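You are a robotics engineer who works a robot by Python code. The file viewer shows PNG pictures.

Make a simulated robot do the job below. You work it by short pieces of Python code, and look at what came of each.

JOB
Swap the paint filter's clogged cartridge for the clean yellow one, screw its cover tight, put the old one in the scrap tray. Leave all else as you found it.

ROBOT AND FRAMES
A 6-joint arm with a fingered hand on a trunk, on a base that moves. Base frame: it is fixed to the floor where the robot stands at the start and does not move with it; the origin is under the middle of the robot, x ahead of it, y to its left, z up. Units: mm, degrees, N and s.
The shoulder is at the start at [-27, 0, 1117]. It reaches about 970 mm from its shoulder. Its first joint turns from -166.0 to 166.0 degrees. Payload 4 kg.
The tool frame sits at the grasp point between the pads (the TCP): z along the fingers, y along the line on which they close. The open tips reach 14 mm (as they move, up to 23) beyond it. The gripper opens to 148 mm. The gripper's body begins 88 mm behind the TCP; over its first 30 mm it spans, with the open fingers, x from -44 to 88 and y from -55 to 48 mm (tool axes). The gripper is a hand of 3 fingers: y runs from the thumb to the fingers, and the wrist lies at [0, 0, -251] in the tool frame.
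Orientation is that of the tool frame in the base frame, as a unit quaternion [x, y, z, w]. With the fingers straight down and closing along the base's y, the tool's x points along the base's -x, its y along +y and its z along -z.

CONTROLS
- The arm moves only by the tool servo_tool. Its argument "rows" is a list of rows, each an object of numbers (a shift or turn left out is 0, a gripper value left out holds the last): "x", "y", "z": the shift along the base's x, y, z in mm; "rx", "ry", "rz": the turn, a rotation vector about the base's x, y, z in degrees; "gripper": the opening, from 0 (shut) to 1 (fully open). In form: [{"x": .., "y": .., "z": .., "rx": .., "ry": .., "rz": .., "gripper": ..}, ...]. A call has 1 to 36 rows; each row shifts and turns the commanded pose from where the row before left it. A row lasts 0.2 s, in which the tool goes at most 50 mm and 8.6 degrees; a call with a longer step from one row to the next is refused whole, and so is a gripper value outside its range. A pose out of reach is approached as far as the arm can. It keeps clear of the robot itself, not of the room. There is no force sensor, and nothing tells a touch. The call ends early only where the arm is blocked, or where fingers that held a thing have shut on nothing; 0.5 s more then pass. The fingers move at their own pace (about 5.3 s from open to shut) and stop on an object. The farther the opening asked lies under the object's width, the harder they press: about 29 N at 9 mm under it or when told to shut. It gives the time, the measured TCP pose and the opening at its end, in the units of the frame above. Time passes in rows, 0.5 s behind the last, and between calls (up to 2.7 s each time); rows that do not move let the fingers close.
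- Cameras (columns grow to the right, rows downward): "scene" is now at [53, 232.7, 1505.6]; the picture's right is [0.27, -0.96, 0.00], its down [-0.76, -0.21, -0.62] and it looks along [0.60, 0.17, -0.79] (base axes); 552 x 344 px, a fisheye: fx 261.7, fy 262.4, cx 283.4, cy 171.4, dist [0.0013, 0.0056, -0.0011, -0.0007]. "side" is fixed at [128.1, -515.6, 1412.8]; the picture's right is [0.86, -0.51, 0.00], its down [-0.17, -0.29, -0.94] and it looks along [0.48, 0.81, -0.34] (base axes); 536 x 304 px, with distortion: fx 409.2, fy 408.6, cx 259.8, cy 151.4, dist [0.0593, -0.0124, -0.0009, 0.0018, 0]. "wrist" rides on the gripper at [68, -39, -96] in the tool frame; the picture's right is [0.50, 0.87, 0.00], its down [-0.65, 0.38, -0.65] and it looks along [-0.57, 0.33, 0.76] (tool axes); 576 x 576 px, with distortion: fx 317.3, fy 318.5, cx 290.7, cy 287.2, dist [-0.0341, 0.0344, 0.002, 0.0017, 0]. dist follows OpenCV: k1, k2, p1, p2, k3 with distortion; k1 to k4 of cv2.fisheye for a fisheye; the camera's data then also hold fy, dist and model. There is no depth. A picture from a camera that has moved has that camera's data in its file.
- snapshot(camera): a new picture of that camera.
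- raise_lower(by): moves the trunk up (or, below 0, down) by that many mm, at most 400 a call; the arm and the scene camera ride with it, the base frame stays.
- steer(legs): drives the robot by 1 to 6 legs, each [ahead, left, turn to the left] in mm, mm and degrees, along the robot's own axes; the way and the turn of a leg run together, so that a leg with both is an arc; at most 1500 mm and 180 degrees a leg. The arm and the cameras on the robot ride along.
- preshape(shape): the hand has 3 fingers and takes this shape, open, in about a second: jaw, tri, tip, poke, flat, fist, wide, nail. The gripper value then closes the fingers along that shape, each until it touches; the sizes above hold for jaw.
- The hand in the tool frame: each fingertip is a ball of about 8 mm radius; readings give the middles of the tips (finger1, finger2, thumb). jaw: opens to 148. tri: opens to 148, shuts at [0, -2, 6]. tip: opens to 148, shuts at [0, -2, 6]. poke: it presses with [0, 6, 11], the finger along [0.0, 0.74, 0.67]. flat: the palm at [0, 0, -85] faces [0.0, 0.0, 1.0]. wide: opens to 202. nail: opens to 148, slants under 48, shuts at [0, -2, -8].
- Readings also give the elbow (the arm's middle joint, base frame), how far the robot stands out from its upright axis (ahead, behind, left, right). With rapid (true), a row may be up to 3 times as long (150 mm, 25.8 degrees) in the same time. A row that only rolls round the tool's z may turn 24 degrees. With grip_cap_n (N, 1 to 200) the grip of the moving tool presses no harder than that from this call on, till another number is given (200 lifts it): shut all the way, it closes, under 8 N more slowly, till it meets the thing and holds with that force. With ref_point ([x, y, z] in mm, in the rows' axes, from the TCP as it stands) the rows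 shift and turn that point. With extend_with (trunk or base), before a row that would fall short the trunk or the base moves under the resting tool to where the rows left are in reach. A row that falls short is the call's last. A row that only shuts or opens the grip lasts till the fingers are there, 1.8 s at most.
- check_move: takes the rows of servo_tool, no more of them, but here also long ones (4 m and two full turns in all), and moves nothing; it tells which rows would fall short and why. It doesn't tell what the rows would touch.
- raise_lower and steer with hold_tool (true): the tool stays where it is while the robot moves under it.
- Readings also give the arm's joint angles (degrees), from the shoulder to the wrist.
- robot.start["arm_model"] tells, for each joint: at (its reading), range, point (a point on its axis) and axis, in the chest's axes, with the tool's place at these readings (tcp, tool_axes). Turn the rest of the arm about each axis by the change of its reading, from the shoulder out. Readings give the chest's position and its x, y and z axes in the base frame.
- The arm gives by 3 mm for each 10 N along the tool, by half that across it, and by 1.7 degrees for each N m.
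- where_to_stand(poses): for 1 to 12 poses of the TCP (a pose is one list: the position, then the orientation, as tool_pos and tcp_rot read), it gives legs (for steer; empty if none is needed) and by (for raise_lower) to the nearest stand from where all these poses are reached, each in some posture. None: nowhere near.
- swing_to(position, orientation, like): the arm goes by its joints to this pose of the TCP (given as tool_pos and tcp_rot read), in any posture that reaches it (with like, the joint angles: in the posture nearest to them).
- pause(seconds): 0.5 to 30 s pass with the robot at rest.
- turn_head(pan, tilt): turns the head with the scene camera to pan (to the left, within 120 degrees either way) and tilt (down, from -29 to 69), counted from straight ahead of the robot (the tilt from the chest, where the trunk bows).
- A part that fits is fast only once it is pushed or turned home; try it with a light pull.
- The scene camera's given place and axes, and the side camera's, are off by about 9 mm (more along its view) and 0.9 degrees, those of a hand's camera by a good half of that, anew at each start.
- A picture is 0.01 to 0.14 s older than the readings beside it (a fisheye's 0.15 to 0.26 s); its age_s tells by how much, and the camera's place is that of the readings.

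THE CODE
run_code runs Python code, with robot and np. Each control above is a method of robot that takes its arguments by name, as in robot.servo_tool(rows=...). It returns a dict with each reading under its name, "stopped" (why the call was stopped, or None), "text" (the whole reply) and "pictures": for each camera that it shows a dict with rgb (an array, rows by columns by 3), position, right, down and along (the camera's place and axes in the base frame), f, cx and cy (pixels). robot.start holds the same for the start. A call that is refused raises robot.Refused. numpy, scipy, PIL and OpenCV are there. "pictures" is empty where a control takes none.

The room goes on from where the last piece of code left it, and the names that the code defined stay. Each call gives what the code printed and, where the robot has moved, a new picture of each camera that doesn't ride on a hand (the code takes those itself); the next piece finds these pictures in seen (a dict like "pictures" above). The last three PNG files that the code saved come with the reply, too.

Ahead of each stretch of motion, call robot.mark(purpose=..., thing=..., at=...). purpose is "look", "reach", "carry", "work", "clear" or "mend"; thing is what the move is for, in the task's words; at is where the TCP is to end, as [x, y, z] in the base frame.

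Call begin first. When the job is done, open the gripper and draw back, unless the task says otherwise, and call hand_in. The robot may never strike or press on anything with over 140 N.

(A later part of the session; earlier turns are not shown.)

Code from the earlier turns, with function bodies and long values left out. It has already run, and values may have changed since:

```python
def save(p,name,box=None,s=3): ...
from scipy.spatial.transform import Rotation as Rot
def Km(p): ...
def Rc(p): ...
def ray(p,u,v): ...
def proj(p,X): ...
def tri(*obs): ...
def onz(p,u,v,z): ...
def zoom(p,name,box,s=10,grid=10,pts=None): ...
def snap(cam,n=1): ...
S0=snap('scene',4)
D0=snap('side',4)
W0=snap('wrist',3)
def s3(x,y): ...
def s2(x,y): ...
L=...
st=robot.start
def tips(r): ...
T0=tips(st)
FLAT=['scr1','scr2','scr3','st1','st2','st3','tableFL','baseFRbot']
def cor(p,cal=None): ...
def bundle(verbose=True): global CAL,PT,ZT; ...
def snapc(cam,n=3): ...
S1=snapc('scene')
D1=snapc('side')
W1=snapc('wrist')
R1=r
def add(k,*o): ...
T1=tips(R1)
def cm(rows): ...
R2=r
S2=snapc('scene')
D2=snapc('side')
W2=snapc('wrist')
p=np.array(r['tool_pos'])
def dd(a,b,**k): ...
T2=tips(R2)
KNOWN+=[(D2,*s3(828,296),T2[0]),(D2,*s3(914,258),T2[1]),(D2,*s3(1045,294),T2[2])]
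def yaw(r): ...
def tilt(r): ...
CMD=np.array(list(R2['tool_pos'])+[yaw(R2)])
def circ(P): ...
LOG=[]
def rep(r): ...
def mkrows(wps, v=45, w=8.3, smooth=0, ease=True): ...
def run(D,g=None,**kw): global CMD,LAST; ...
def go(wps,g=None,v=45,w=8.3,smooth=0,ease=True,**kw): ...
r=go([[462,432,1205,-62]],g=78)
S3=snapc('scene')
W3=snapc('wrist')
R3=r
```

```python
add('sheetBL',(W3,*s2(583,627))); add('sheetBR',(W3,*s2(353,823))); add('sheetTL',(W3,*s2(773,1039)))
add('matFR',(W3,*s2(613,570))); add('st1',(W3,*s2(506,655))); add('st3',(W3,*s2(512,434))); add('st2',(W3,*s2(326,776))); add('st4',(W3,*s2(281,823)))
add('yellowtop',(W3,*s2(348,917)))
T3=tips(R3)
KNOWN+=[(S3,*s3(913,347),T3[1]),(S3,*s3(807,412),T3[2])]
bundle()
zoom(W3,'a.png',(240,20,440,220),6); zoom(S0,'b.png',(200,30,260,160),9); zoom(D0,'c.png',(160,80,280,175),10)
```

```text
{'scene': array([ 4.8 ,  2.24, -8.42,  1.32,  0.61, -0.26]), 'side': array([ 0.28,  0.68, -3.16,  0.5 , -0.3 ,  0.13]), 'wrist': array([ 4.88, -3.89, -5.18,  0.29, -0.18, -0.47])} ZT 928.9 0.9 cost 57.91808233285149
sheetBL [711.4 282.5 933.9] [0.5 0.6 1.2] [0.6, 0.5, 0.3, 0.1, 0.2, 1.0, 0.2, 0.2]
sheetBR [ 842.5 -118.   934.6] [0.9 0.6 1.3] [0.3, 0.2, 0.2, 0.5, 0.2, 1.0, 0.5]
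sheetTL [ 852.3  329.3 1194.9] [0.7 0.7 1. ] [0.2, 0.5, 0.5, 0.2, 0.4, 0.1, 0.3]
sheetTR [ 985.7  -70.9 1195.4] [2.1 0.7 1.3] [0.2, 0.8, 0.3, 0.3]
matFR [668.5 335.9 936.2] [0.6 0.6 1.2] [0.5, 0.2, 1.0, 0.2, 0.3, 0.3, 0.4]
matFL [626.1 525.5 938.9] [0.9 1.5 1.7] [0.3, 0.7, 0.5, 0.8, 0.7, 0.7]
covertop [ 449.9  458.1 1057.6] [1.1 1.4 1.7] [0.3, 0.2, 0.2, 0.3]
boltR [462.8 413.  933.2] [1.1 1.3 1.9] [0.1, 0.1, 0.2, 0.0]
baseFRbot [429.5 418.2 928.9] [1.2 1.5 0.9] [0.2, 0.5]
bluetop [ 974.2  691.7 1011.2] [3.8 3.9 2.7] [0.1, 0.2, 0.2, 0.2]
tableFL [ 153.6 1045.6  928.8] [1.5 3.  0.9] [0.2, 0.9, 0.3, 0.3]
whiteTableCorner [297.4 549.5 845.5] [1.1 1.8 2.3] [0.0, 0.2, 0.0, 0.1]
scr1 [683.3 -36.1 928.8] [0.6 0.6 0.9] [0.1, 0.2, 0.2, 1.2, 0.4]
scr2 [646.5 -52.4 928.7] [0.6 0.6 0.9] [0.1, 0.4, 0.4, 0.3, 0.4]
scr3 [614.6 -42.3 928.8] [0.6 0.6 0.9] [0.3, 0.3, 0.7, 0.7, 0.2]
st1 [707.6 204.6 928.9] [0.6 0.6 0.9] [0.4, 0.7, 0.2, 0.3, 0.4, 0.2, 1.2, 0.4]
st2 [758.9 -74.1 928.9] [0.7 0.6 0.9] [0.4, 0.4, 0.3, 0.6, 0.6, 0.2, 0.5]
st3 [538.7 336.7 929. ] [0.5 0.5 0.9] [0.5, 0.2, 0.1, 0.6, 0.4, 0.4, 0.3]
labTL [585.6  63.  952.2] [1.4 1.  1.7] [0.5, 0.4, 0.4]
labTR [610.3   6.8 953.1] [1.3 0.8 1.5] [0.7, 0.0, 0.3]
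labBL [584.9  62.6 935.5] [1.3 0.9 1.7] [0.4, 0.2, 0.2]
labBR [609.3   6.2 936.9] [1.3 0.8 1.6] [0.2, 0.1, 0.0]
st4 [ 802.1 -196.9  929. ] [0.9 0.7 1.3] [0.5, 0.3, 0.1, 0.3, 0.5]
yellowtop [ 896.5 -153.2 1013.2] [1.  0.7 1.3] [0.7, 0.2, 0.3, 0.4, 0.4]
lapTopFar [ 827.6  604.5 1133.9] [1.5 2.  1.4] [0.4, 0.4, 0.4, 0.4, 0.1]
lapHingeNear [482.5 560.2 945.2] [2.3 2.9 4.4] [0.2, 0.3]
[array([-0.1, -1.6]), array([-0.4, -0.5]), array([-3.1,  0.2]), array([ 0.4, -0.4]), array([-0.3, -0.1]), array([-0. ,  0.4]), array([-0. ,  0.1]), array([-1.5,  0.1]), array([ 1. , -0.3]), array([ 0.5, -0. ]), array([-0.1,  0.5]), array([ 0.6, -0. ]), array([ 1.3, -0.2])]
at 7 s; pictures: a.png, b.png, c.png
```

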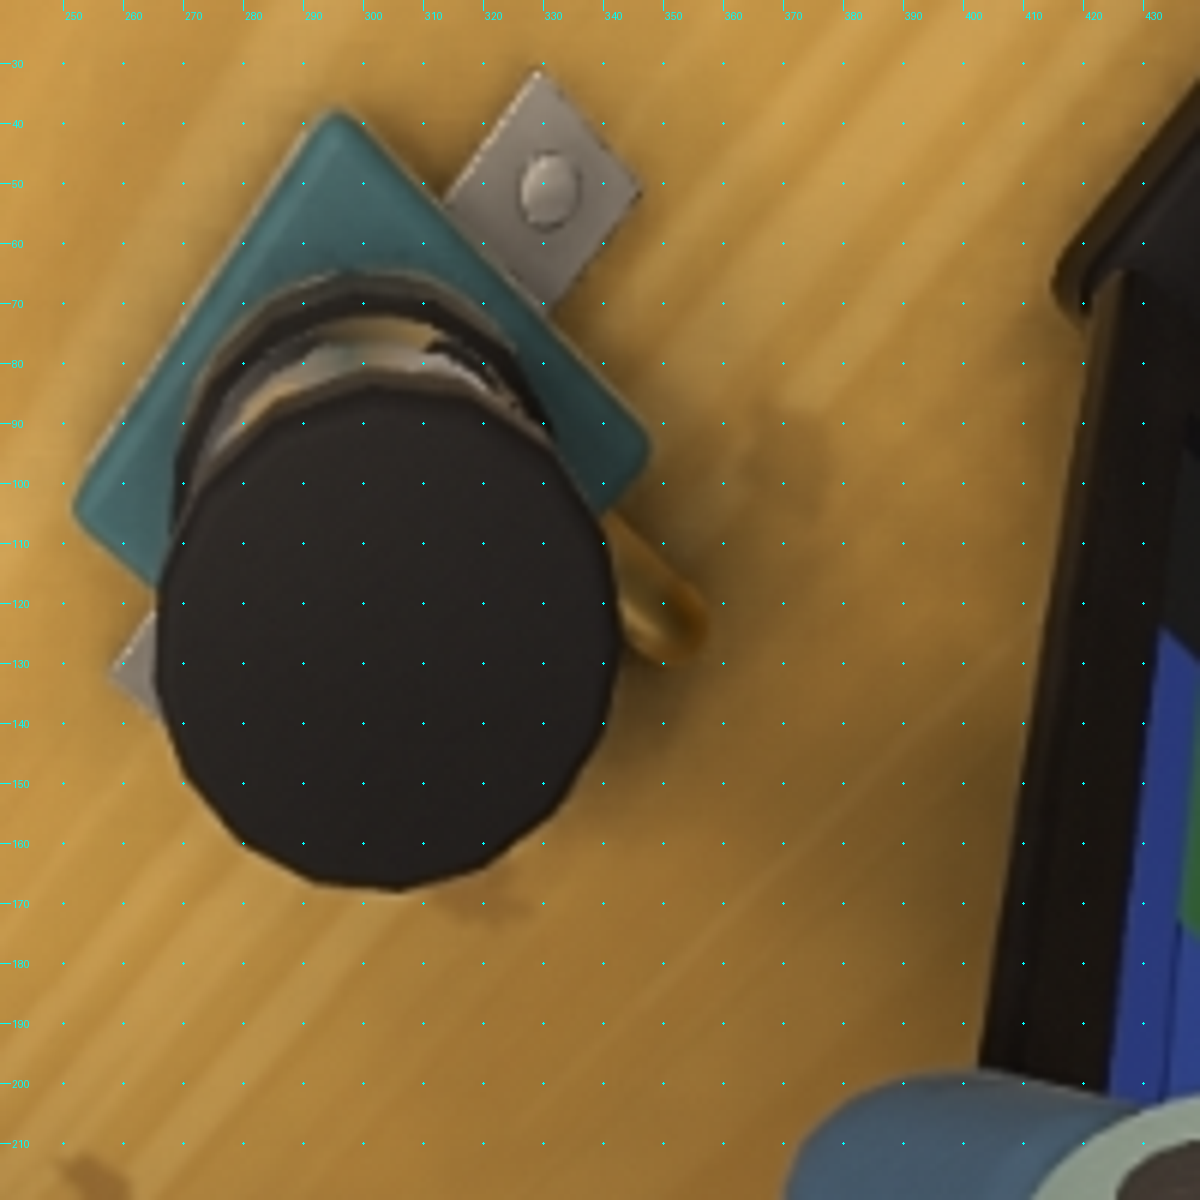

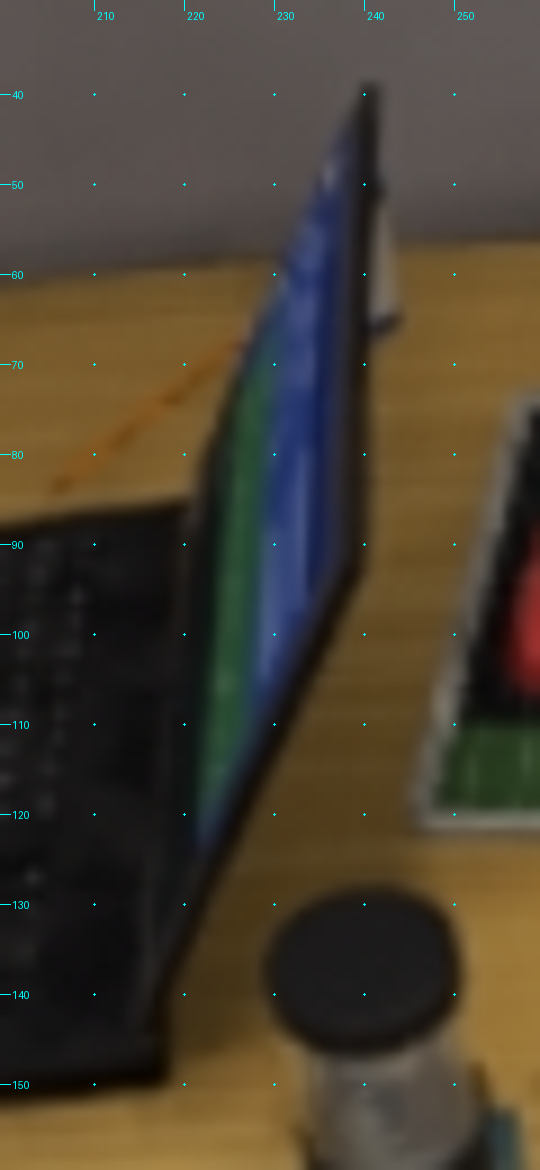

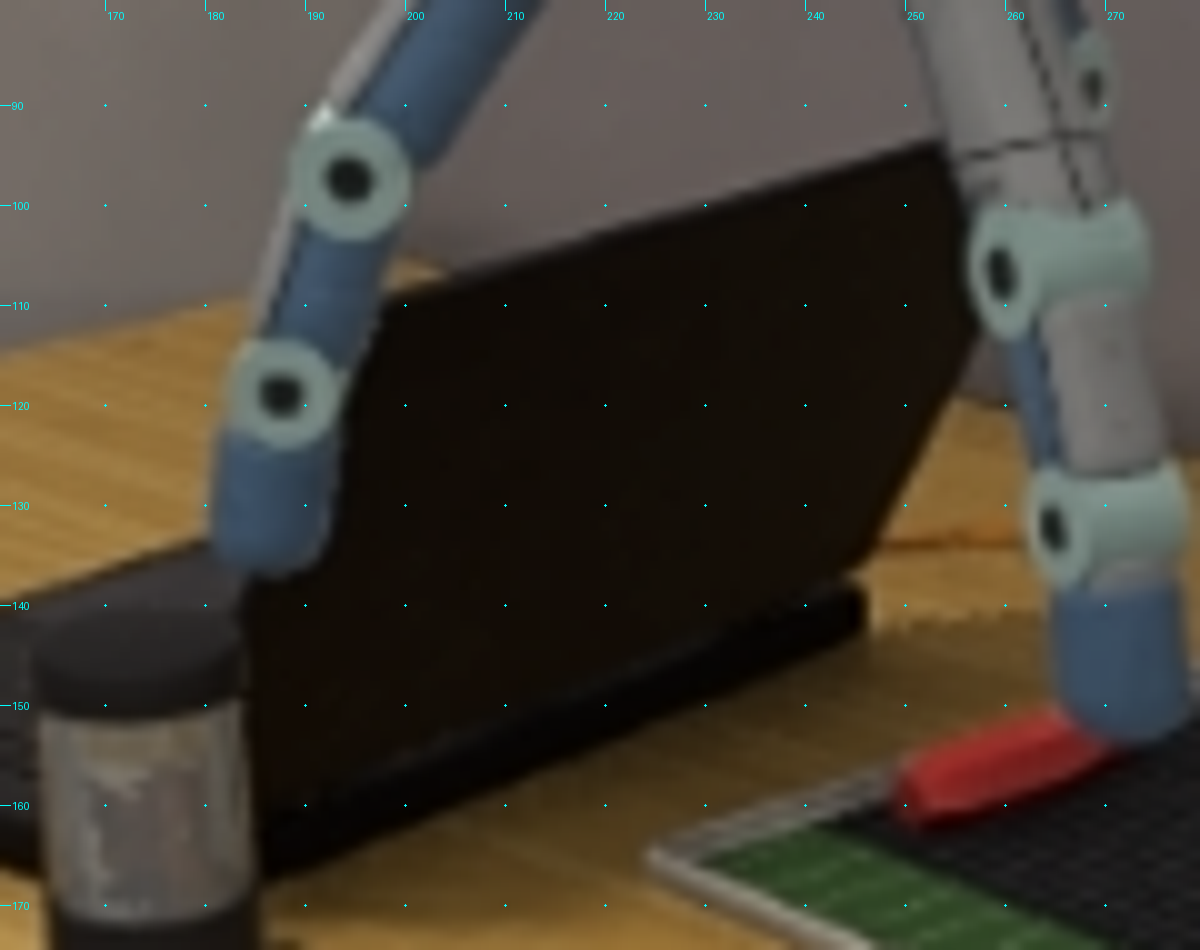

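```python
w=cor(W3)
top=[(304,84.3),(316,86),(329,93.5),(338.5,106),(342.7,121.5),(340.5,139),(332.3,154),(320,163.8),(306,167.6),(292,166.8),(279.7,159.5),(270,146),(265.5,131),(267,114),(273.5,100),(283,90.5),(294,85.3)]
for z in (1054,1057,1060):
    P=np.array([onz(w,u,v,z) for u,v in top]); print(z,circ(P))
for z in (950,953,956):
    P=np.array([onz(w,u,v,z) for u,v in [(252,104.5),(295.5,38.5),(348.3,94.5)]]); print(z,(P[0]+P[2])/2,np.linalg.norm(P[0]-P[1]),np.linalg.norm(P[2]-P[1]))
def plane(p,a,b):
    n=np.cross(ray(p,*a),ray(p,*b)); n/=np.linalg.norm(n); return n,n@p['position']
n1,d1=plane(w,(420,74),(402.3,197)); n2,d2=plane(cor(S0),(240,93),(218.3,140))
for z in range(960,1140,20):
    xy=np.linalg.solve([n1[:2],n2[:2]],[d1-n1[2]*z,d2-n2[2]*z]); e=xy-[449.5,458]; print(z,xy.round(1),np.linalg.norm(e).round(1),np.degrees(np.arctan2(e[1],e[0])).round(), proj(cor(D0),[*xy,z]).round(1))
print(onz(cor(S0),240,93,1133.9))
# finger1 knuckles in D0, finger plane
def tool(r,X): return Rot.from_quat(r['tcp_rot']).inv().apply(np.array(X)-r['tool_pos'])
def onfinger(p,r,u,v,az,off):
    R=Rot.from_quat(r['tcp_rot']); o=tool(r,p['position']); d=R.inv().apply(ray(p,u,v))
    e=np.array([np.cos(np.radians(az)),np.sin(np.radians(az)),0]); n=np.array([e[1],-e[0],0]); n*=np.sign(n@o)
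    X=o+d*(off-n@o)/(n@d); return round(X@e,1),round(X[2],1)
print('D0',[onfinger(cor(D0),st,u,v,30,8) for u,v in [(194.3,97.4),(188.3,97.4),(187.5,118.8),(215,69)]])
print('W0',[onfinger(cor(W0),st,*s2(u,v),30,8) for u,v in [(1070,568),(1024,385)]])
print('W3',[onfinger(cor(W3),R3,*s2(u,v),30,8) for u,v in [(1031,567),(1140,568),(874,435)]])
print('W0 th',[onfinger(cor(W0),st,*s2(u,v),-90,8) for u,v in [(40,578),(83,391)]])
print('W3 th',[onfinger(cor(W3),R3,*s2(u,v),-90,8) for u,v in [(48,577),(281,471)]])
print('S3',[onfinger(cor(S3),R3,*s3(u,v),150,8) for u,v in [(950,279),(963,279),(938,326)]])
print('cam',[onfinger(cor(S3),R3,*s3(u,v),-30,0) for u,v in [(623,208),(655,230),(650,175),(680,205)]])
# heights on cover from side view
d=cor(D0)
def onaxis(p,u,v,c,rad):
    dr=ray(p,u,v); o=p['position']; h=np.linalg.norm(np.array(c)-o[:2])-rad; return round(o[2]+dr[2]*h/np.linalg.norm(dr[:2]),1)
print([onaxis(d,174,v,(449.5,458),26) for v in (147.5,151.3,171.8,179.7,183.3)])
print('yellow',[onaxis(d,u,v,(896.5,-153.2),15) for u,v in ((505,222),(504,226.3),(499.5,254),(498.5,259.3))], np.linalg.norm(onz(d,495.2,218,1013)-onz(d,515.3,220,1013)))
```

```text
1054 (array([450.52444976, 456.34519342]), np.float64(28.072564183939573))
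1057 (array([449.79941042, 456.65093901]), np.float64(27.735169361844257))
1060 (array([449.06910036, 456.93900267]), np.float64(27.381610282422802))
950 [450.4 456.2 950. ] 66.06125944909014 66.8198323853031
953 [449.9  456.45 953.  ] 65.5549387918256 66.28242602681347
956 [449.4  456.65 956.  ] 64.92249225037497 65.64998095963163
960 [481.7 563.3] 110.1 73.0 [[173.6 163.7]]
980 [486.4 553.4] 102.3 69.0 [[175.9 158.1]]
1000 [491.1 543.5] 95.1 64.0 [[178.2 152.3]]
1020 [495.8 533.6] 88.6 58.0 [[180.5 146.5]]
1040 [500.5 523.7] 83.2 52.0 [[183.  140.5]]
1060 [505.2 513.8] 78.8 45.0 [[185.4 134.5]]
1080 [509.9 503.9] 75.9 37.0 [[187.9 128.2]]
1100 [514.6 494. ] 74.4 29.0 [[190.5 121.8]]
1120 [519.3 484.1] 74.6 20.0 [[193.1 115.3]]
[ 521.9  477.1 1133.9]
D0 [(np.float64(68.2), np.float64(-46.5)), (np.float64(76.8), np.float64(-46.4)), (np.float64(79.8), np.float64(-14.7)), (np.float64(37.2), np.float64(-86.8))]
W0 [(np.float64(70.6), np.float64(-45.9)), (np.float64(82.0), np.float64(-13.6))]
W3 [(np.float64(66.3), np.float64(-46.2)), (np.float64(73.7), np.float64(-50.8)), (np.float64(61.4), np.float64(-12.6))]
W0 th [(np.float64(67.1), np.float64(-44.4)), (np.float64(80.1), np.float64(-11.6))]
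W3 th [(np.float64(66.1), np.float64(-46.0)), (np.float64(52.5), np.float64(-13.8))]
S3 [(np.float64(63.4), np.float64(-48.5)), (np.float64(71.1), np.float64(-47.5)), (np.float64(58.4), np.float64(-15.0))]
cam [(np.float64(104.8), np.float64(-117.0)), (np.float64(91.4), np.float64(-101.0)), (np.float64(88.6), np.float64(-132.5)), (np.float64(76.8), np.float64(-112.9))]
[np.float64(1058.2), np.float64(1047.9), np.float64(991.4), np.float64(969.0), np.float64(958.8)]
yellow [np.float64(1012.6), np.float64(1003.3), np.float64(942.6), np.float64(930.6)] 34.19195811883261
at 7 s; pictures: none, as the robot has not moved
```

```python
robot.mark(purpose='reach',thing="paint filter's cover",at=[450,457,987])
r=go([[451.5,456.5,1135,-151],[451.5,456.5,1105,-151]]); print(r['text'])
S4=snapc('scene');W4=snapc('wrist');R4=r
zoom(S4,'a.png',(200,60,340,220),7);save(W4,'c.png',s=2)
```

```text
stopped None | t 10.5 cmd [ 451.5  456.5 1105.  -151. ] pos [449.7, 457.7, 1104.5] yaw -150.9 err [-1.8  1.2 -0.5  0.1] tilt [ 0.25 -0.05] w 78.4
   tips [[40.7, 22.8, 5.6], [-41.3, 23.0, 5.4], [0.4, -47.1, 6.5]] centre [449.4 457.6] rad 47.0 q [-43.7, 22.2, 0.0, 80.4, -6.0, 71.5, 136.4]
clock: 10.5
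tool_pos: [449.7, 457.7, 1104.5]
tcp_rot: [0.968, 0.251, 0.002, 0.001]
width: 78.4
shape: jaw
fingertips: [[40.7, 22.8, 5.6], [-41.3, 23.0, 5.4], [0.4, -47.1, 6.5]]
joint angles: [-43.7, 22.2, 0.0, 80.4, -6.0, 71.5, 136.4]
elbow: [359.6, 130.2, 1428.7]
joints allow a turn about the tool's z of: [30.0, -300.0]
trunk travel left (down, up): [-268.0, 49.0]
robot x, y, heading: [293.5, -51.2, 30.0]
stands out: [484.0, 283.0, 440.0, 260.0]
chest position: [246.1, -78.2, 1121.9]
chest axes: [[0.8563, 0.4972, -0.1397], [-0.5021, 0.8648, 0.0], [0.1208, 0.0702, 0.9902]]
head pan, tilt: [15.8, 51.7]
at 10 s; pictures: scene, side, a.png, c.png
```

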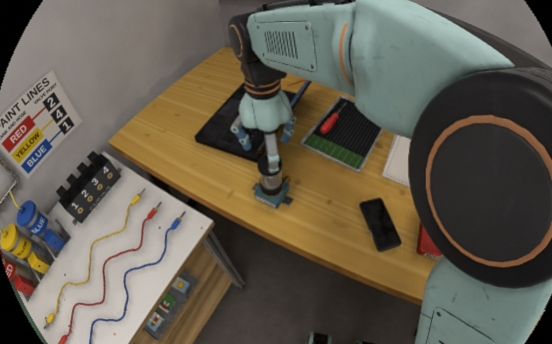

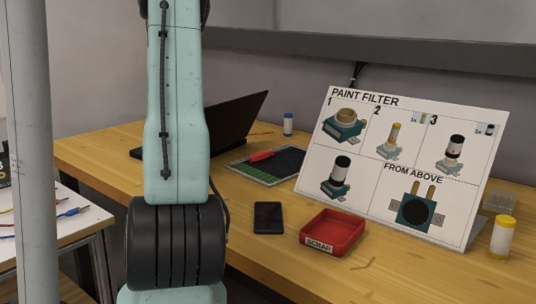

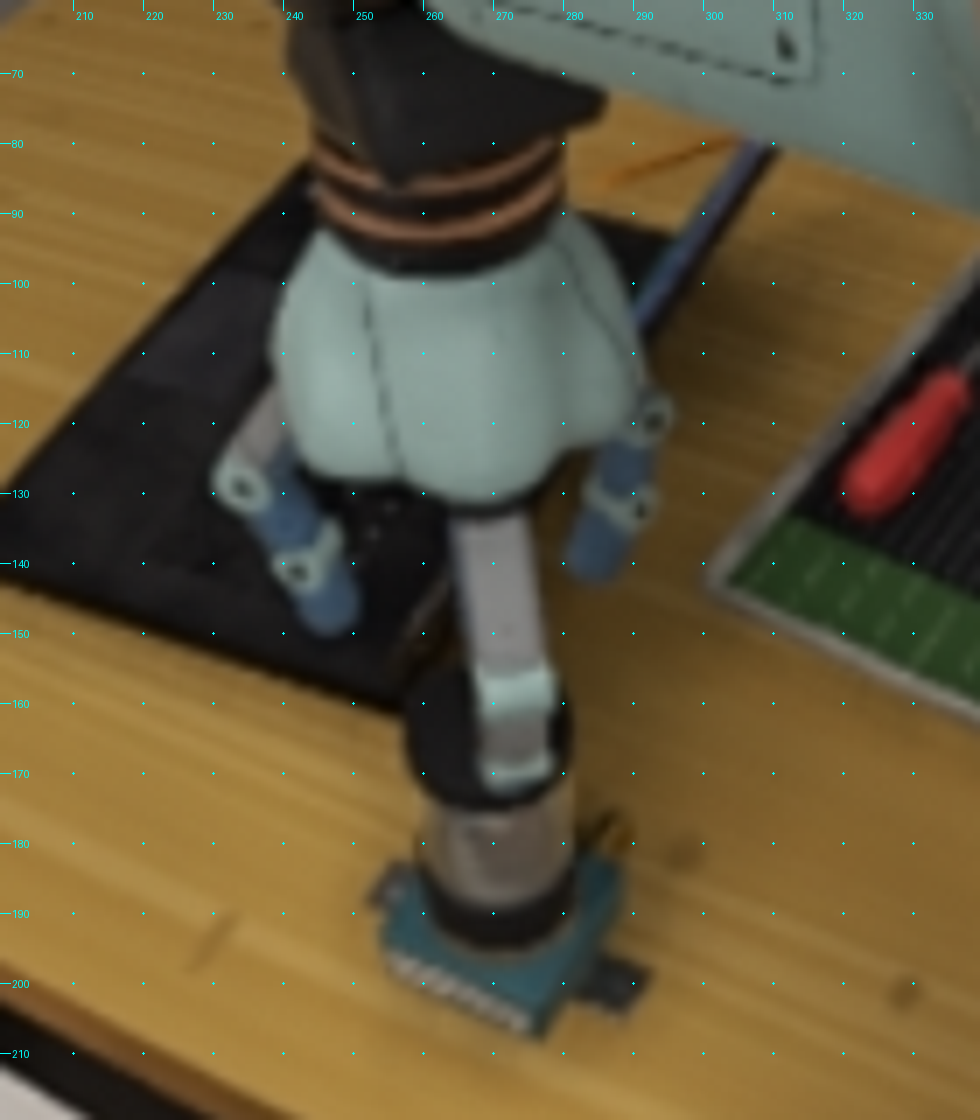

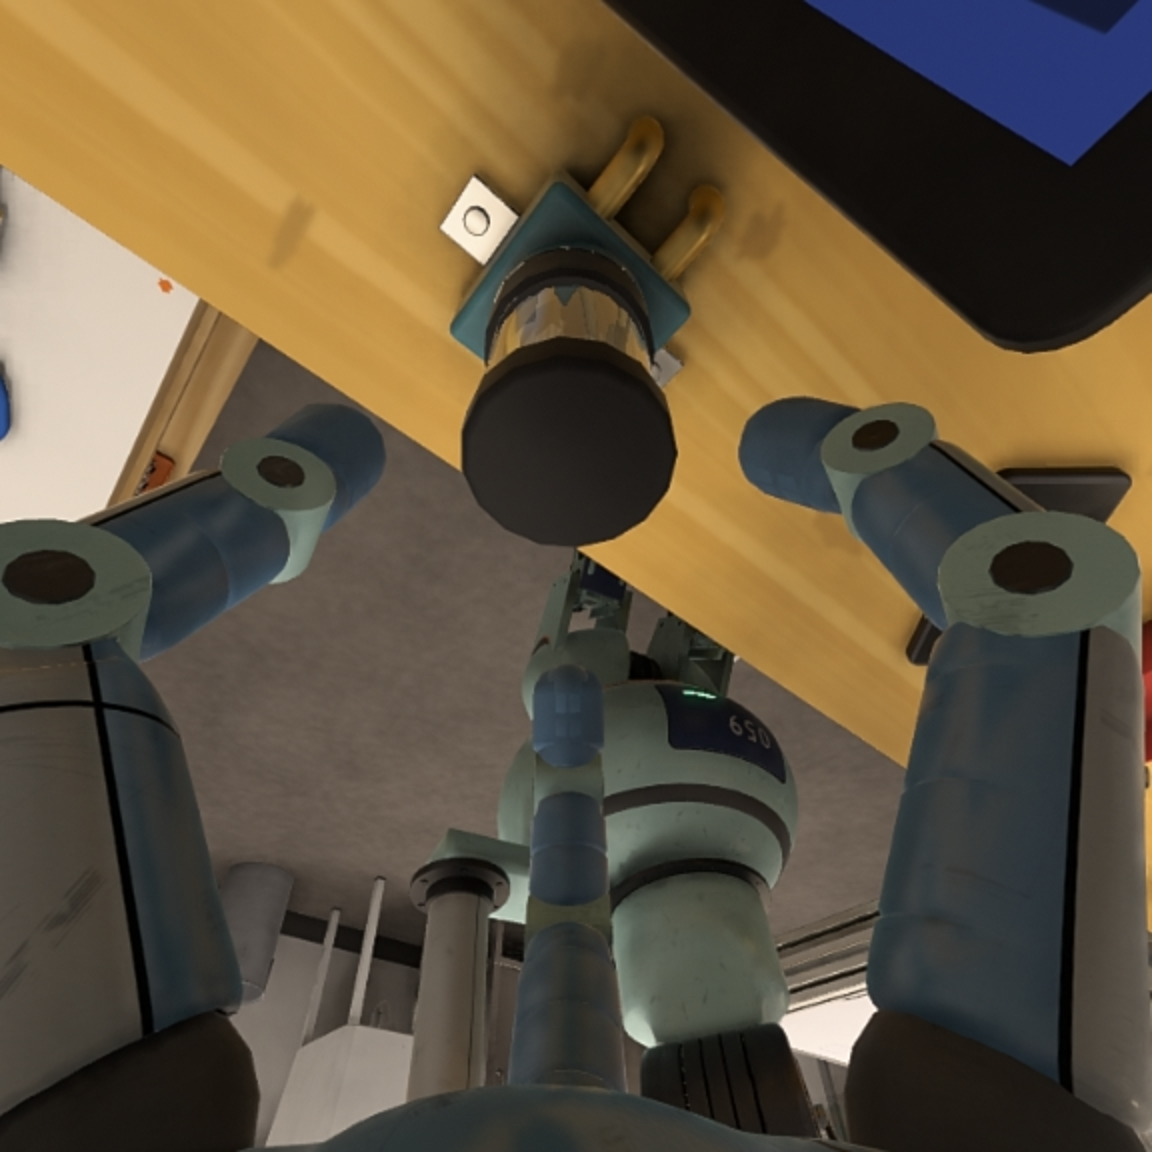

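```python
add('boltL',(W3,331.2,51),(W4,*s2(476,220)))
add('tabL1',(W3,329,30.7),(W4,*s2(439,227)))
add('tabL2',(W3,346.5,51.3),(W4,*s2(475,176)))
add('baseFLtop',(W3,295.5,38.5),(W4,*s2(450,331)))
add('baseBLtop',(W3,347.8,94.5),(W4,*s2(559,182)))
add('st5',(W4,*s2(291,233)),(S2,*s3(692,582)),(S1,*s3(443,828)),(S0,*s3(632,556)))
FLAT.append('st5')
top4=[s2(*a) for a in [(567,355),(610,364),(647,385),(670,418),(676,456),(667,492),(644,522),(610,541),(570,546),(530,539),(495,519),(471,490),(462,455),(468,417),(491,384),(526,363)]]
for it in range(2):
    for p,tp in ((W3,top),(W4,top4)):
        z=PT['covertop'][2]; c,rad=circ(np.array([onz(cor(p),u,v,z) for u,v in tp])); print(c,rad)
        L['covertop']=[o for o in L['covertop'] if o[0] is not p]+[(p,*proj(cor(p),[*c,z])[0])]
    bundle(False)
for k in ['covertop','boltL','boltR','tabL1','tabL2','baseFLtop','baseBLtop','st5','yellowtop','lapTopFar']: print(k,PT[k].round(1),[round(float(np.linalg.norm(proj(cor(p),PT[k])[0]-[u,v])),1) for p,u,v in L[k]])
AX=PT['covertop'][:2]
n1,d1=plane(cor(W3),(420,74),(402.3,197)); n2,d2=plane(cor(S0),(240,93),(218.3,140)); n3,d3=plane(cor(W4),s2(604,2),s2(985,338))
for z in range(1000,1140,20):
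    xy=np.linalg.lstsq([n1[:2],n2[:2]*.3,n3[:2]],[d1-n1[2]*z,(d2-n2[2]*z)*.3,d3-n3[2]*z],rcond=None)[0]; e=xy-AX; print(z,xy.round(1),np.linalg.norm(e).round(1),np.degrees(np.arctan2(e[1],e[0])).round())
print([onz(cor(W4),*s2(u,v),1130) for u,v in [(1000,347),(1030,353),(1075,344),(1150,296)]])
print(proj(cor(W4),tips(R4))*2+.5, proj(cor(W0),T0)*2+.5)
```

```text
[449.64158107 456.70374842] 27.672224469724103
[451.88246677 454.30348045] 27.897769208159513
{'scene': array([ 5.97,  3.08, -7.67,  1.23,  0.62, -0.24]), 'side': array([ 0.21,  1.23, -3.53,  0.47, -0.34,  0.17]), 'wrist': array([ 2.5 , -2.99, -4.96,  0.25, -0.37, -0.48])} ZT 928.9 0.9 cost 71.37175152826863
[449.21036222 455.09078341] 27.60773457329977
[450.11156666 454.87007306] 27.7908042237056
{'scene': array([ 5.98,  3.07, -7.67,  1.23,  0.63, -0.24]), 'side': array([ 0.21,  1.24, -3.53,  0.47, -0.34,  0.17]), 'wrist': array([ 2.48, -3.  , -4.97,  0.25, -0.37, -0.48])} ZT 928.9 0.9 cost 71.3866840676469
covertop [ 449.8  455.1 1058.5] [0.6, 0.1, 0.4, 0.9, 0.8, 0.8]
boltL [435.  499.3 931.1] [0.0, 0.0]
boltR [463.4 412.  933.5] [0.1, 0.1, 0.3, 0.2]
tabL1 [420.9 504.5 929.1] [0.1, 0.1]
tabL2 [443.1 511.2 930.3] [0.4, 0.3]
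baseFLtop [407.9 475.8 953.5] [0.0, 0.0]
baseBLtop [470.8 496.1 952.7] [0.0, 0.0]
st5 [370.2 533.  928.9] [0.3, 0.5, 0.2, 0.5]
yellowtop [ 897.7 -153.6 1013. ] [0.6, 0.3, 0.5, 0.3, 0.7]
lapTopFar [ 827.9  603.5 1134.4] [0.6, 0.5, 0.5, 0.3, 0.1]
1000 [497.7 539.2] 96.9 60.0
1020 [501.6 529.7] 90.8 55.0
1040 [505.5 520.1] 85.6 49.0
1060 [509.3 510.5] 81.4 43.0
1080 [513.2 500.9] 78.3 36.0
1100 [517.1 491.3] 76.4 28.0
1120 [520.9 481.7] 76.0 21.0
[array([ 522.7,  478.1, 1130. ]), array([ 525.6,  475.6, 1130. ]), array([ 530.,  474., 1130.]), array([ 537.1,  475.7, 1130. ])]
[[776.11368776 451.00823952]
 [561.89880792 698.287588  ]
 [337.71419358 451.09137763]] [[981.09303558 366.48585224]
 [570.51882667 772.77365144]
 [146.67857456 375.21731932]]
at 10 s; pictures: none, as the robot has not moved
```

```python
robot.mark(purpose='reach',thing="paint filter's cover",at=[450,455,987])
r=go([[451.6,454.8,1085,-152],[451.6,454.8,988.5,-148]],v=22,g=72)
W5=snapc('wrist');R5=r
if not r['stopped'] and abs(r['tool_pos'][2]-987)<3:
    r=run(np.zeros((2,4)),g=40)
W6=snapc('wrist');S6=snapc('scene');R6=r
save(W5,'a.png',s=2);save(W6,'b.png',s=2);zoom(S6,'c.png',(200,90,340,230),7)
```

```text
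stopped None | t 12.6 cmd [ 451.6  454.8  988.5 -148. ] pos [450.7, 456.9, 986.7] yaw -147.8 err [-0.9  2.1 -1.8  0.2] tilt [-0.25  0.05] w 72.0
   tips [[38.5, 21.5, 6.1], [-38.0, 22.4, 5.1], [0.5, -44.8, 6.3]] centre [450.4 457.3] rad 44.3 q [-42.2, 28.5, 0.0, 90.2, -6.2, 55.4, 133.5]
stopped None | t 13.7 cmd [ 451.6  454.8  988.5 -148. ] pos [449.5, 456.5, 986.2] yaw -147.7 err [-2.1  1.7 -2.3  0.3] tilt [-0.25  0.05] w 51.8
   tips [[28.2, 17.0, 5.6], [-28.2, 16.7, 5.6], [-0.4, -31.8, 5.1]] centre [449.9 456. ] rad 32.5 q [-42.2, 28.6, 0.0, 90.2, -6.2, 55.4, 133.5]
at 14 s; pictures: scene, side, a.png, b.png, c.png
```

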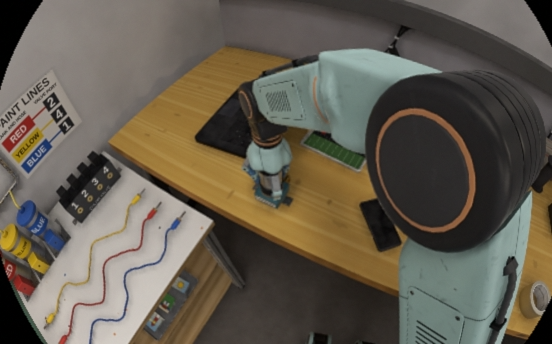

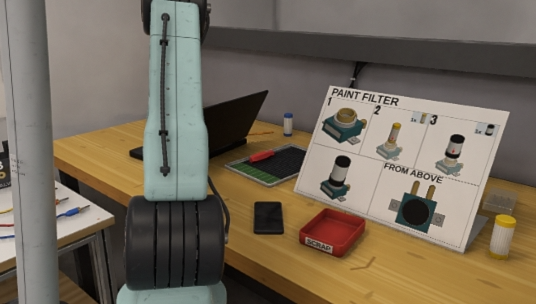

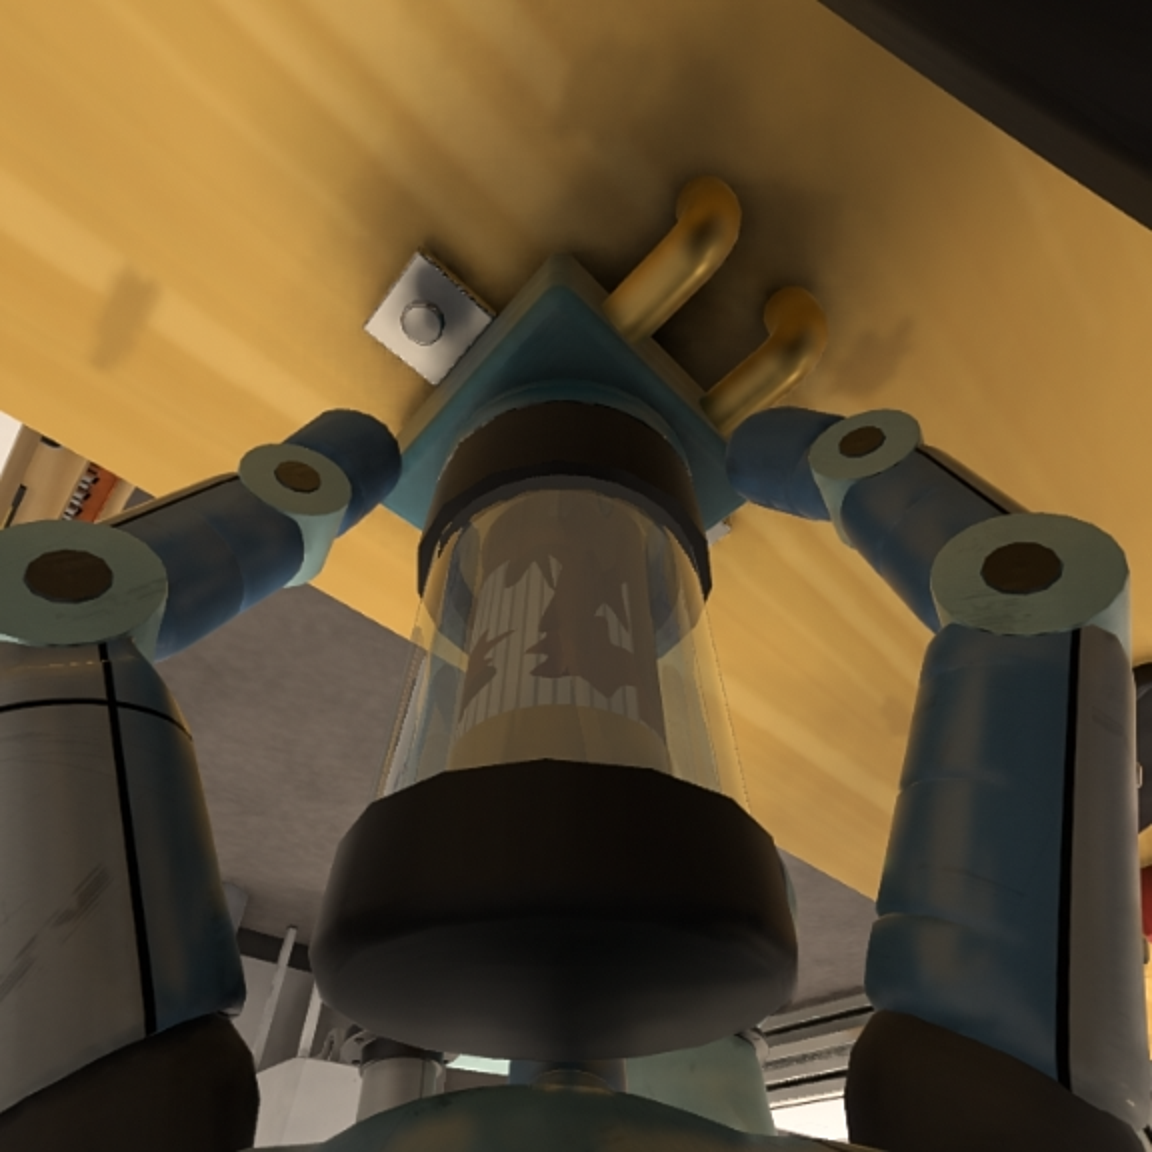

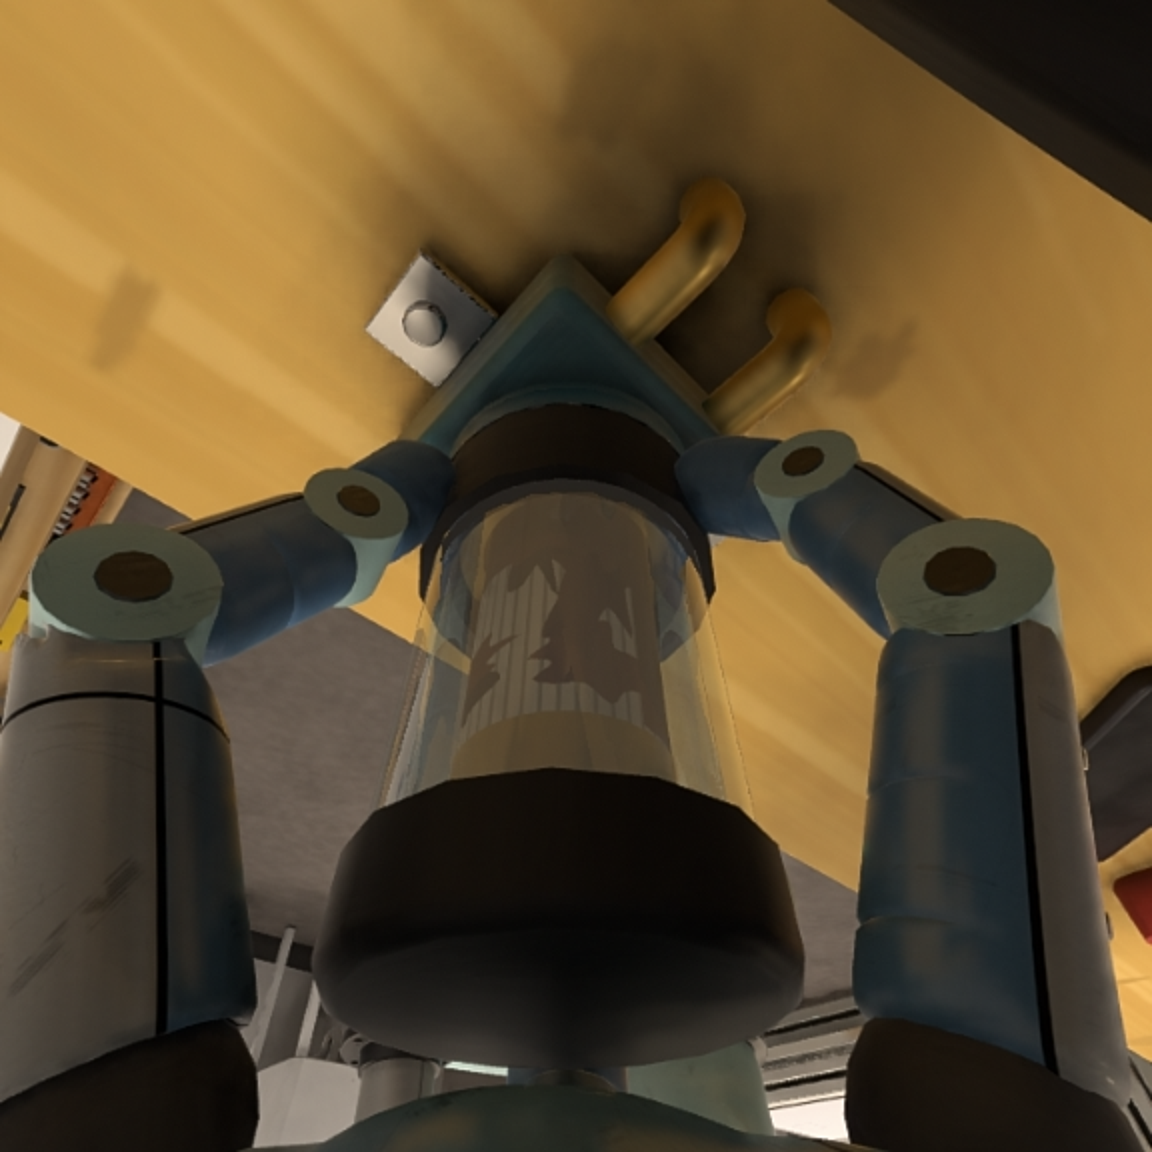

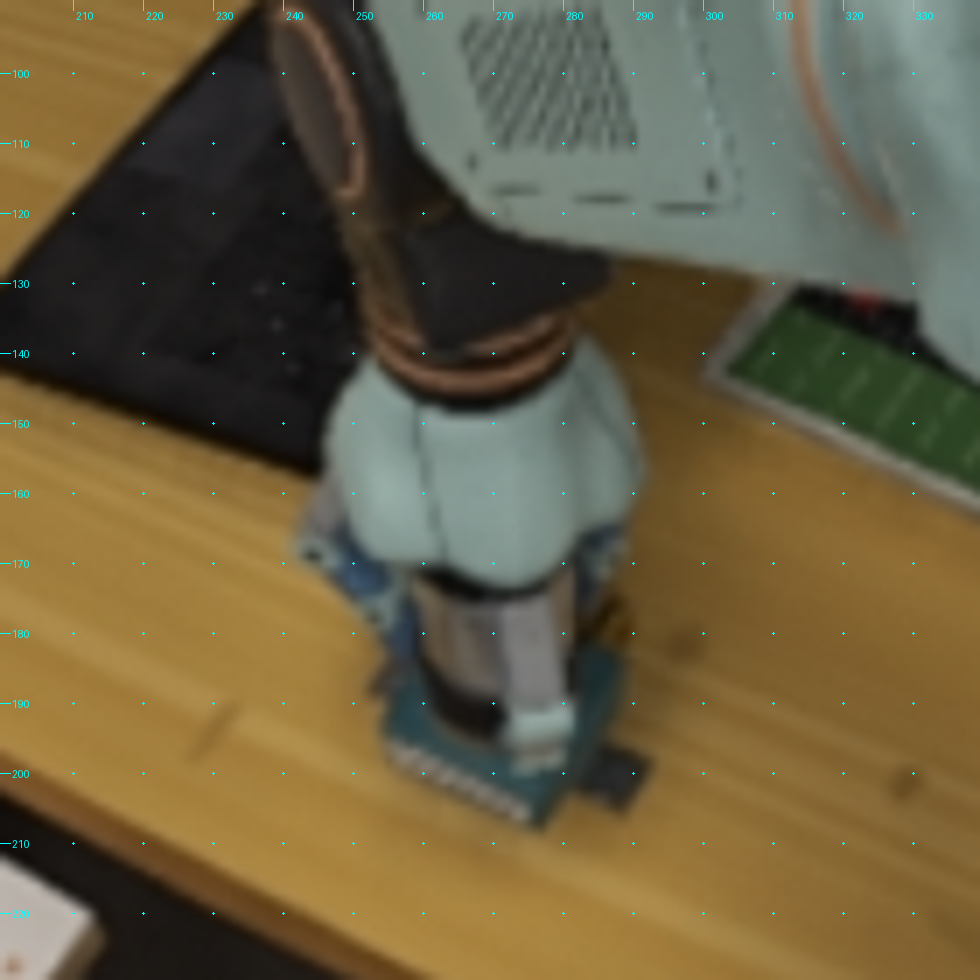

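```python
robot.mark(purpose='work',thing="paint filter's cover (unscrew)",at=[450,456,989])
D=np.zeros((8,4)); D[:,3]=[4,8,8,8,8,8,8,8]; D[2:,2]=.1; D[:,1]=-.08
r=run(D)
W7=snapc('wrist');R7=r
save(W7,'a.png',s=2)
```

```text
stopped None | t 15.7 cmd [451.6 454.2 989.1 -88. ] pos [450.0, 456.0, 986.0] yaw -88.1 err [-1.6  1.8 -3.1 -0.1] tilt [-0.08 -0.08] w 52.1
   tips [[29.6, 15.1, 5.2], [-28.0, 18.0, 5.0], [0.3, -33.5, 5.3]] centre [449.8 455.9] rad 33.3 q [-42.3, 28.6, 0.0, 90.3, -6.5, 55.5, 74.0]
at 16 s; pictures: scene, side, a.png
```

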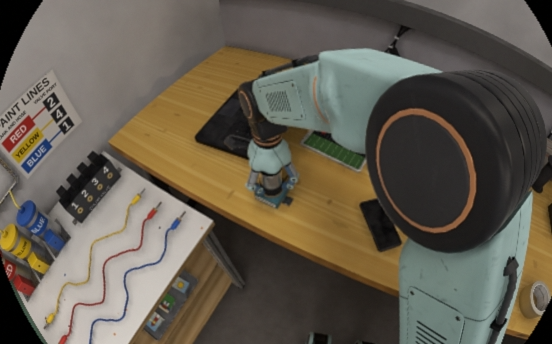

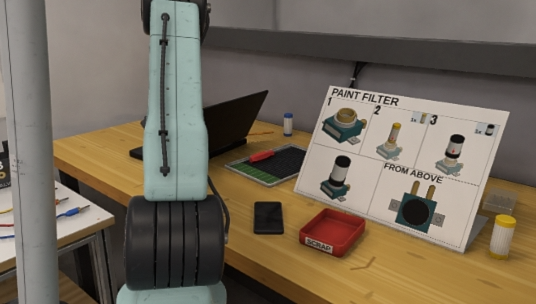

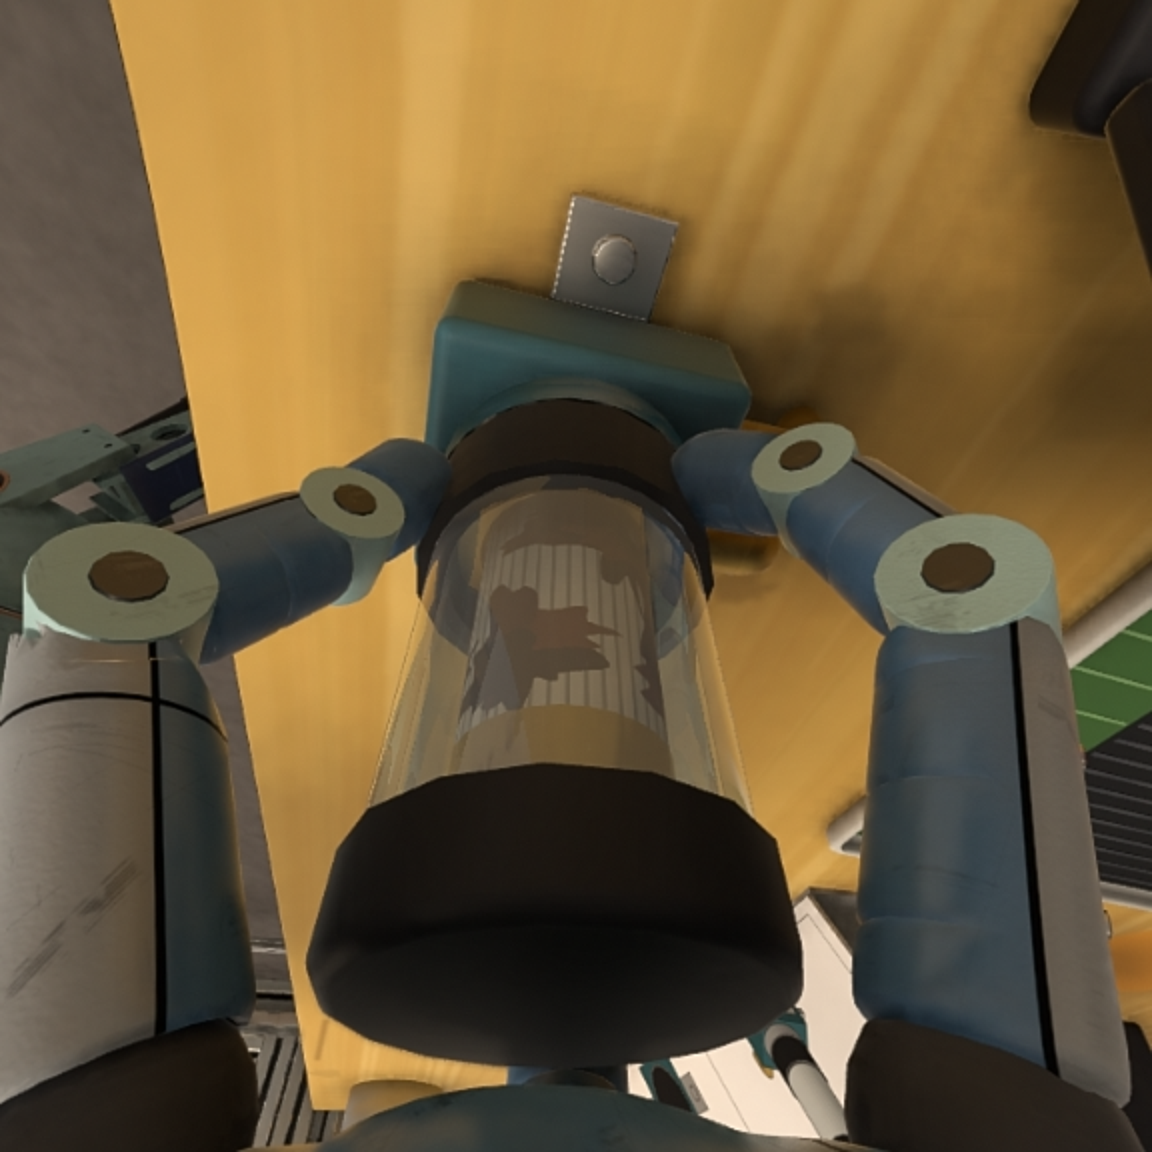

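```python
D=np.zeros((15,4)); D[:,3]=[10]+[16]*13+[10]; D[:,2]=.17
try: r=run(D)
except robot.Refused as e:
    print(e); D=np.zeros((27,4)); D[:,3]=228/27; D[:,2]=2.5/27; r=run(D)
W8=snapc('wrist');R8=r
save(W8,'a.png',s=2); print(r['text'])
```

```text
stopped None | t 19.1 cmd [451.6 454.2 991.6 140. ] pos [451.3, 454.3, 987.2] yaw 140.0 err [-0.3  0.1 -4.4  0. ] tilt [-0.29 -0.14] w 51.8
   tips [[28.6, 16.4, 4.9], [-28.3, 16.5, 5.4], [0.7, -31.6, 4.2]] centre [450.8 453.6] rad 32.5 q [-42.1, 28.4, 0.0, 90.3, -6.2, 55.6, -154.6]
clock: 19.1
tool_pos: [451.3, 454.3, 987.2]
tcp_rot: [0.94, -0.342, -0.002, 0.002]
width: 51.8
shape: jaw
fingertips: [[28.6, 16.4, 4.9], [-28.3, 16.5, 5.4], [0.7, -31.6, 4.2]]
joint angles: [-42.1, 28.4, 0.0, 90.3, -6.2, 55.6, -154.6]
elbow: [373.7, 157.8, 1404.6]
joints allow a turn about the tool's z of: [320.0, -10.0]
trunk travel left (down, up): [-268.0, 49.0]
robot x, y, heading: [293.4, -51.2, 30.0]
stands out: [475.0, 283.0, 417.0, 260.0]
chest position: [246.0, -77.6, 1121.9]
chest axes: [[0.8563, 0.4972, -0.14], [-0.5022, 0.8647, -0.0006], [0.1208, 0.0708, 0.9902]]
head pan, tilt: [15.8, 51.7]
at 19 s; pictures: scene, side, a.png
```

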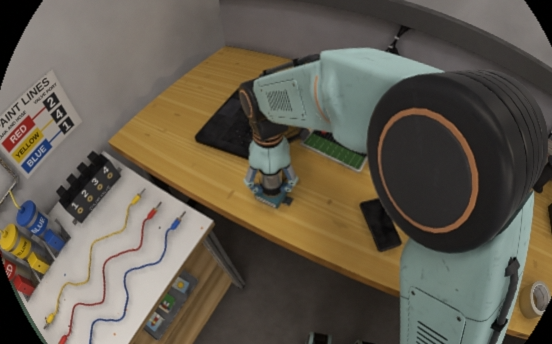

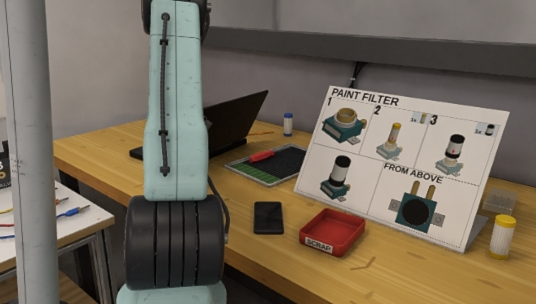

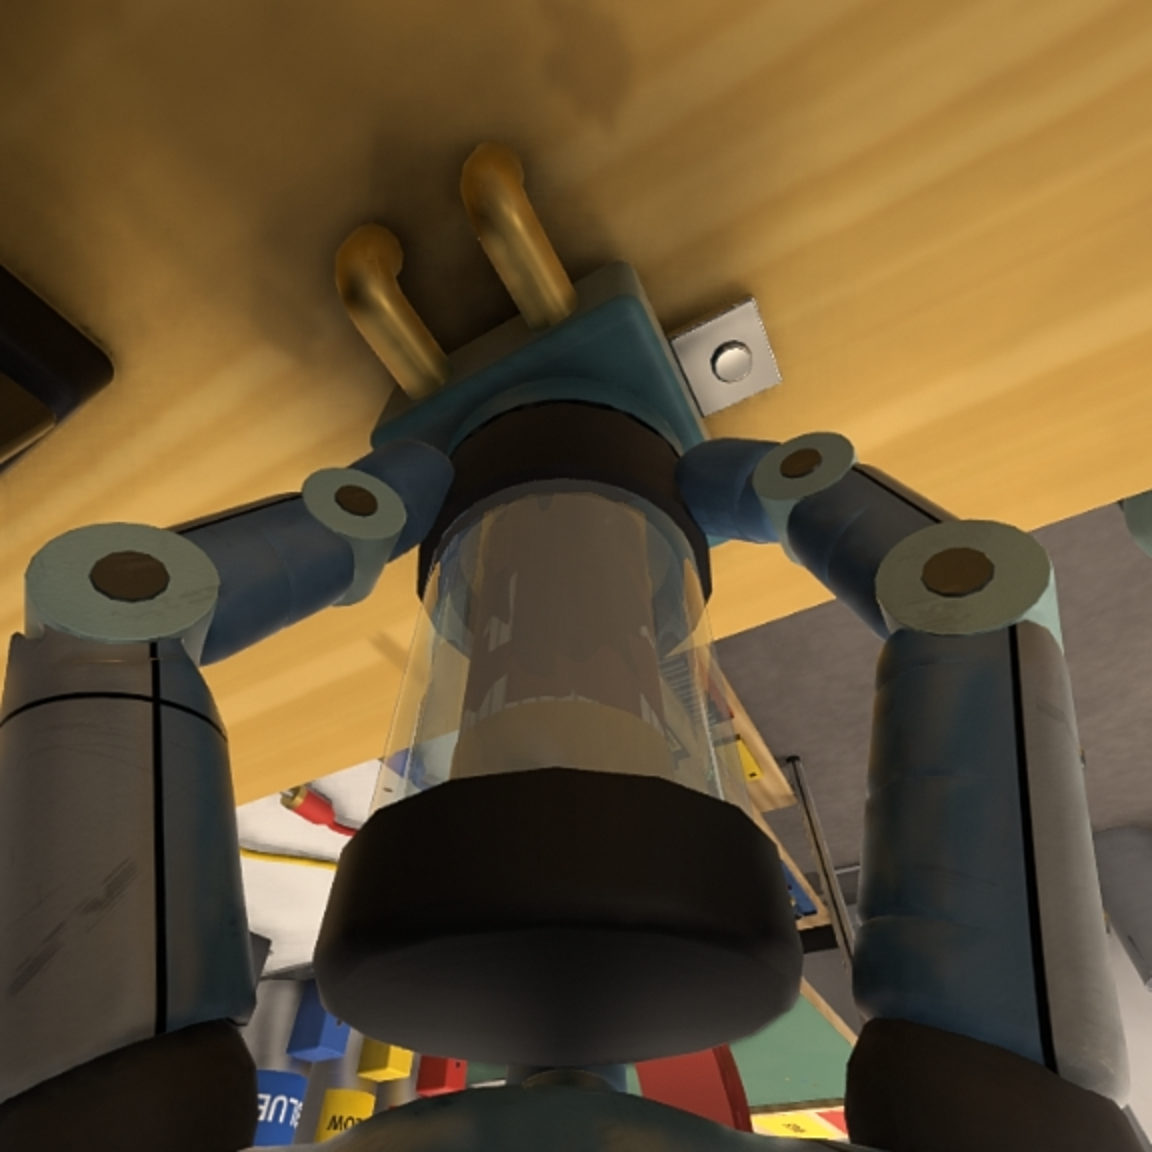

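```python
robot.mark(purpose='work',thing="paint filter's cover (light lift off the thread)",at=[450,455,992])
D=np.zeros((2,4)); D[:,2]=1.6; D[:,3]=1.5
r=run(D)
W9=snapc('wrist');R9=r
save(W9,'a.png',s=2)
```

```text
stopped None | t 19.8 cmd [451.6 454.2 994.8 143. ] pos [451.1, 454.4, 987.6] yaw 143.2 err [-0.5  0.2 -7.2  0.2] tilt [ 0. -0.] w 51.8
   tips [[28.0, 16.6, 5.1], [-28.3, 16.5, 5.4], [0.7, -31.6, 4.2]] centre [450.6 453.9] rad 32.3 q [-42.2, 28.2, 0.0, 90.5, -6.4, 55.4, -157.4]
at 20 s; pictures: scene, side, a.png
```

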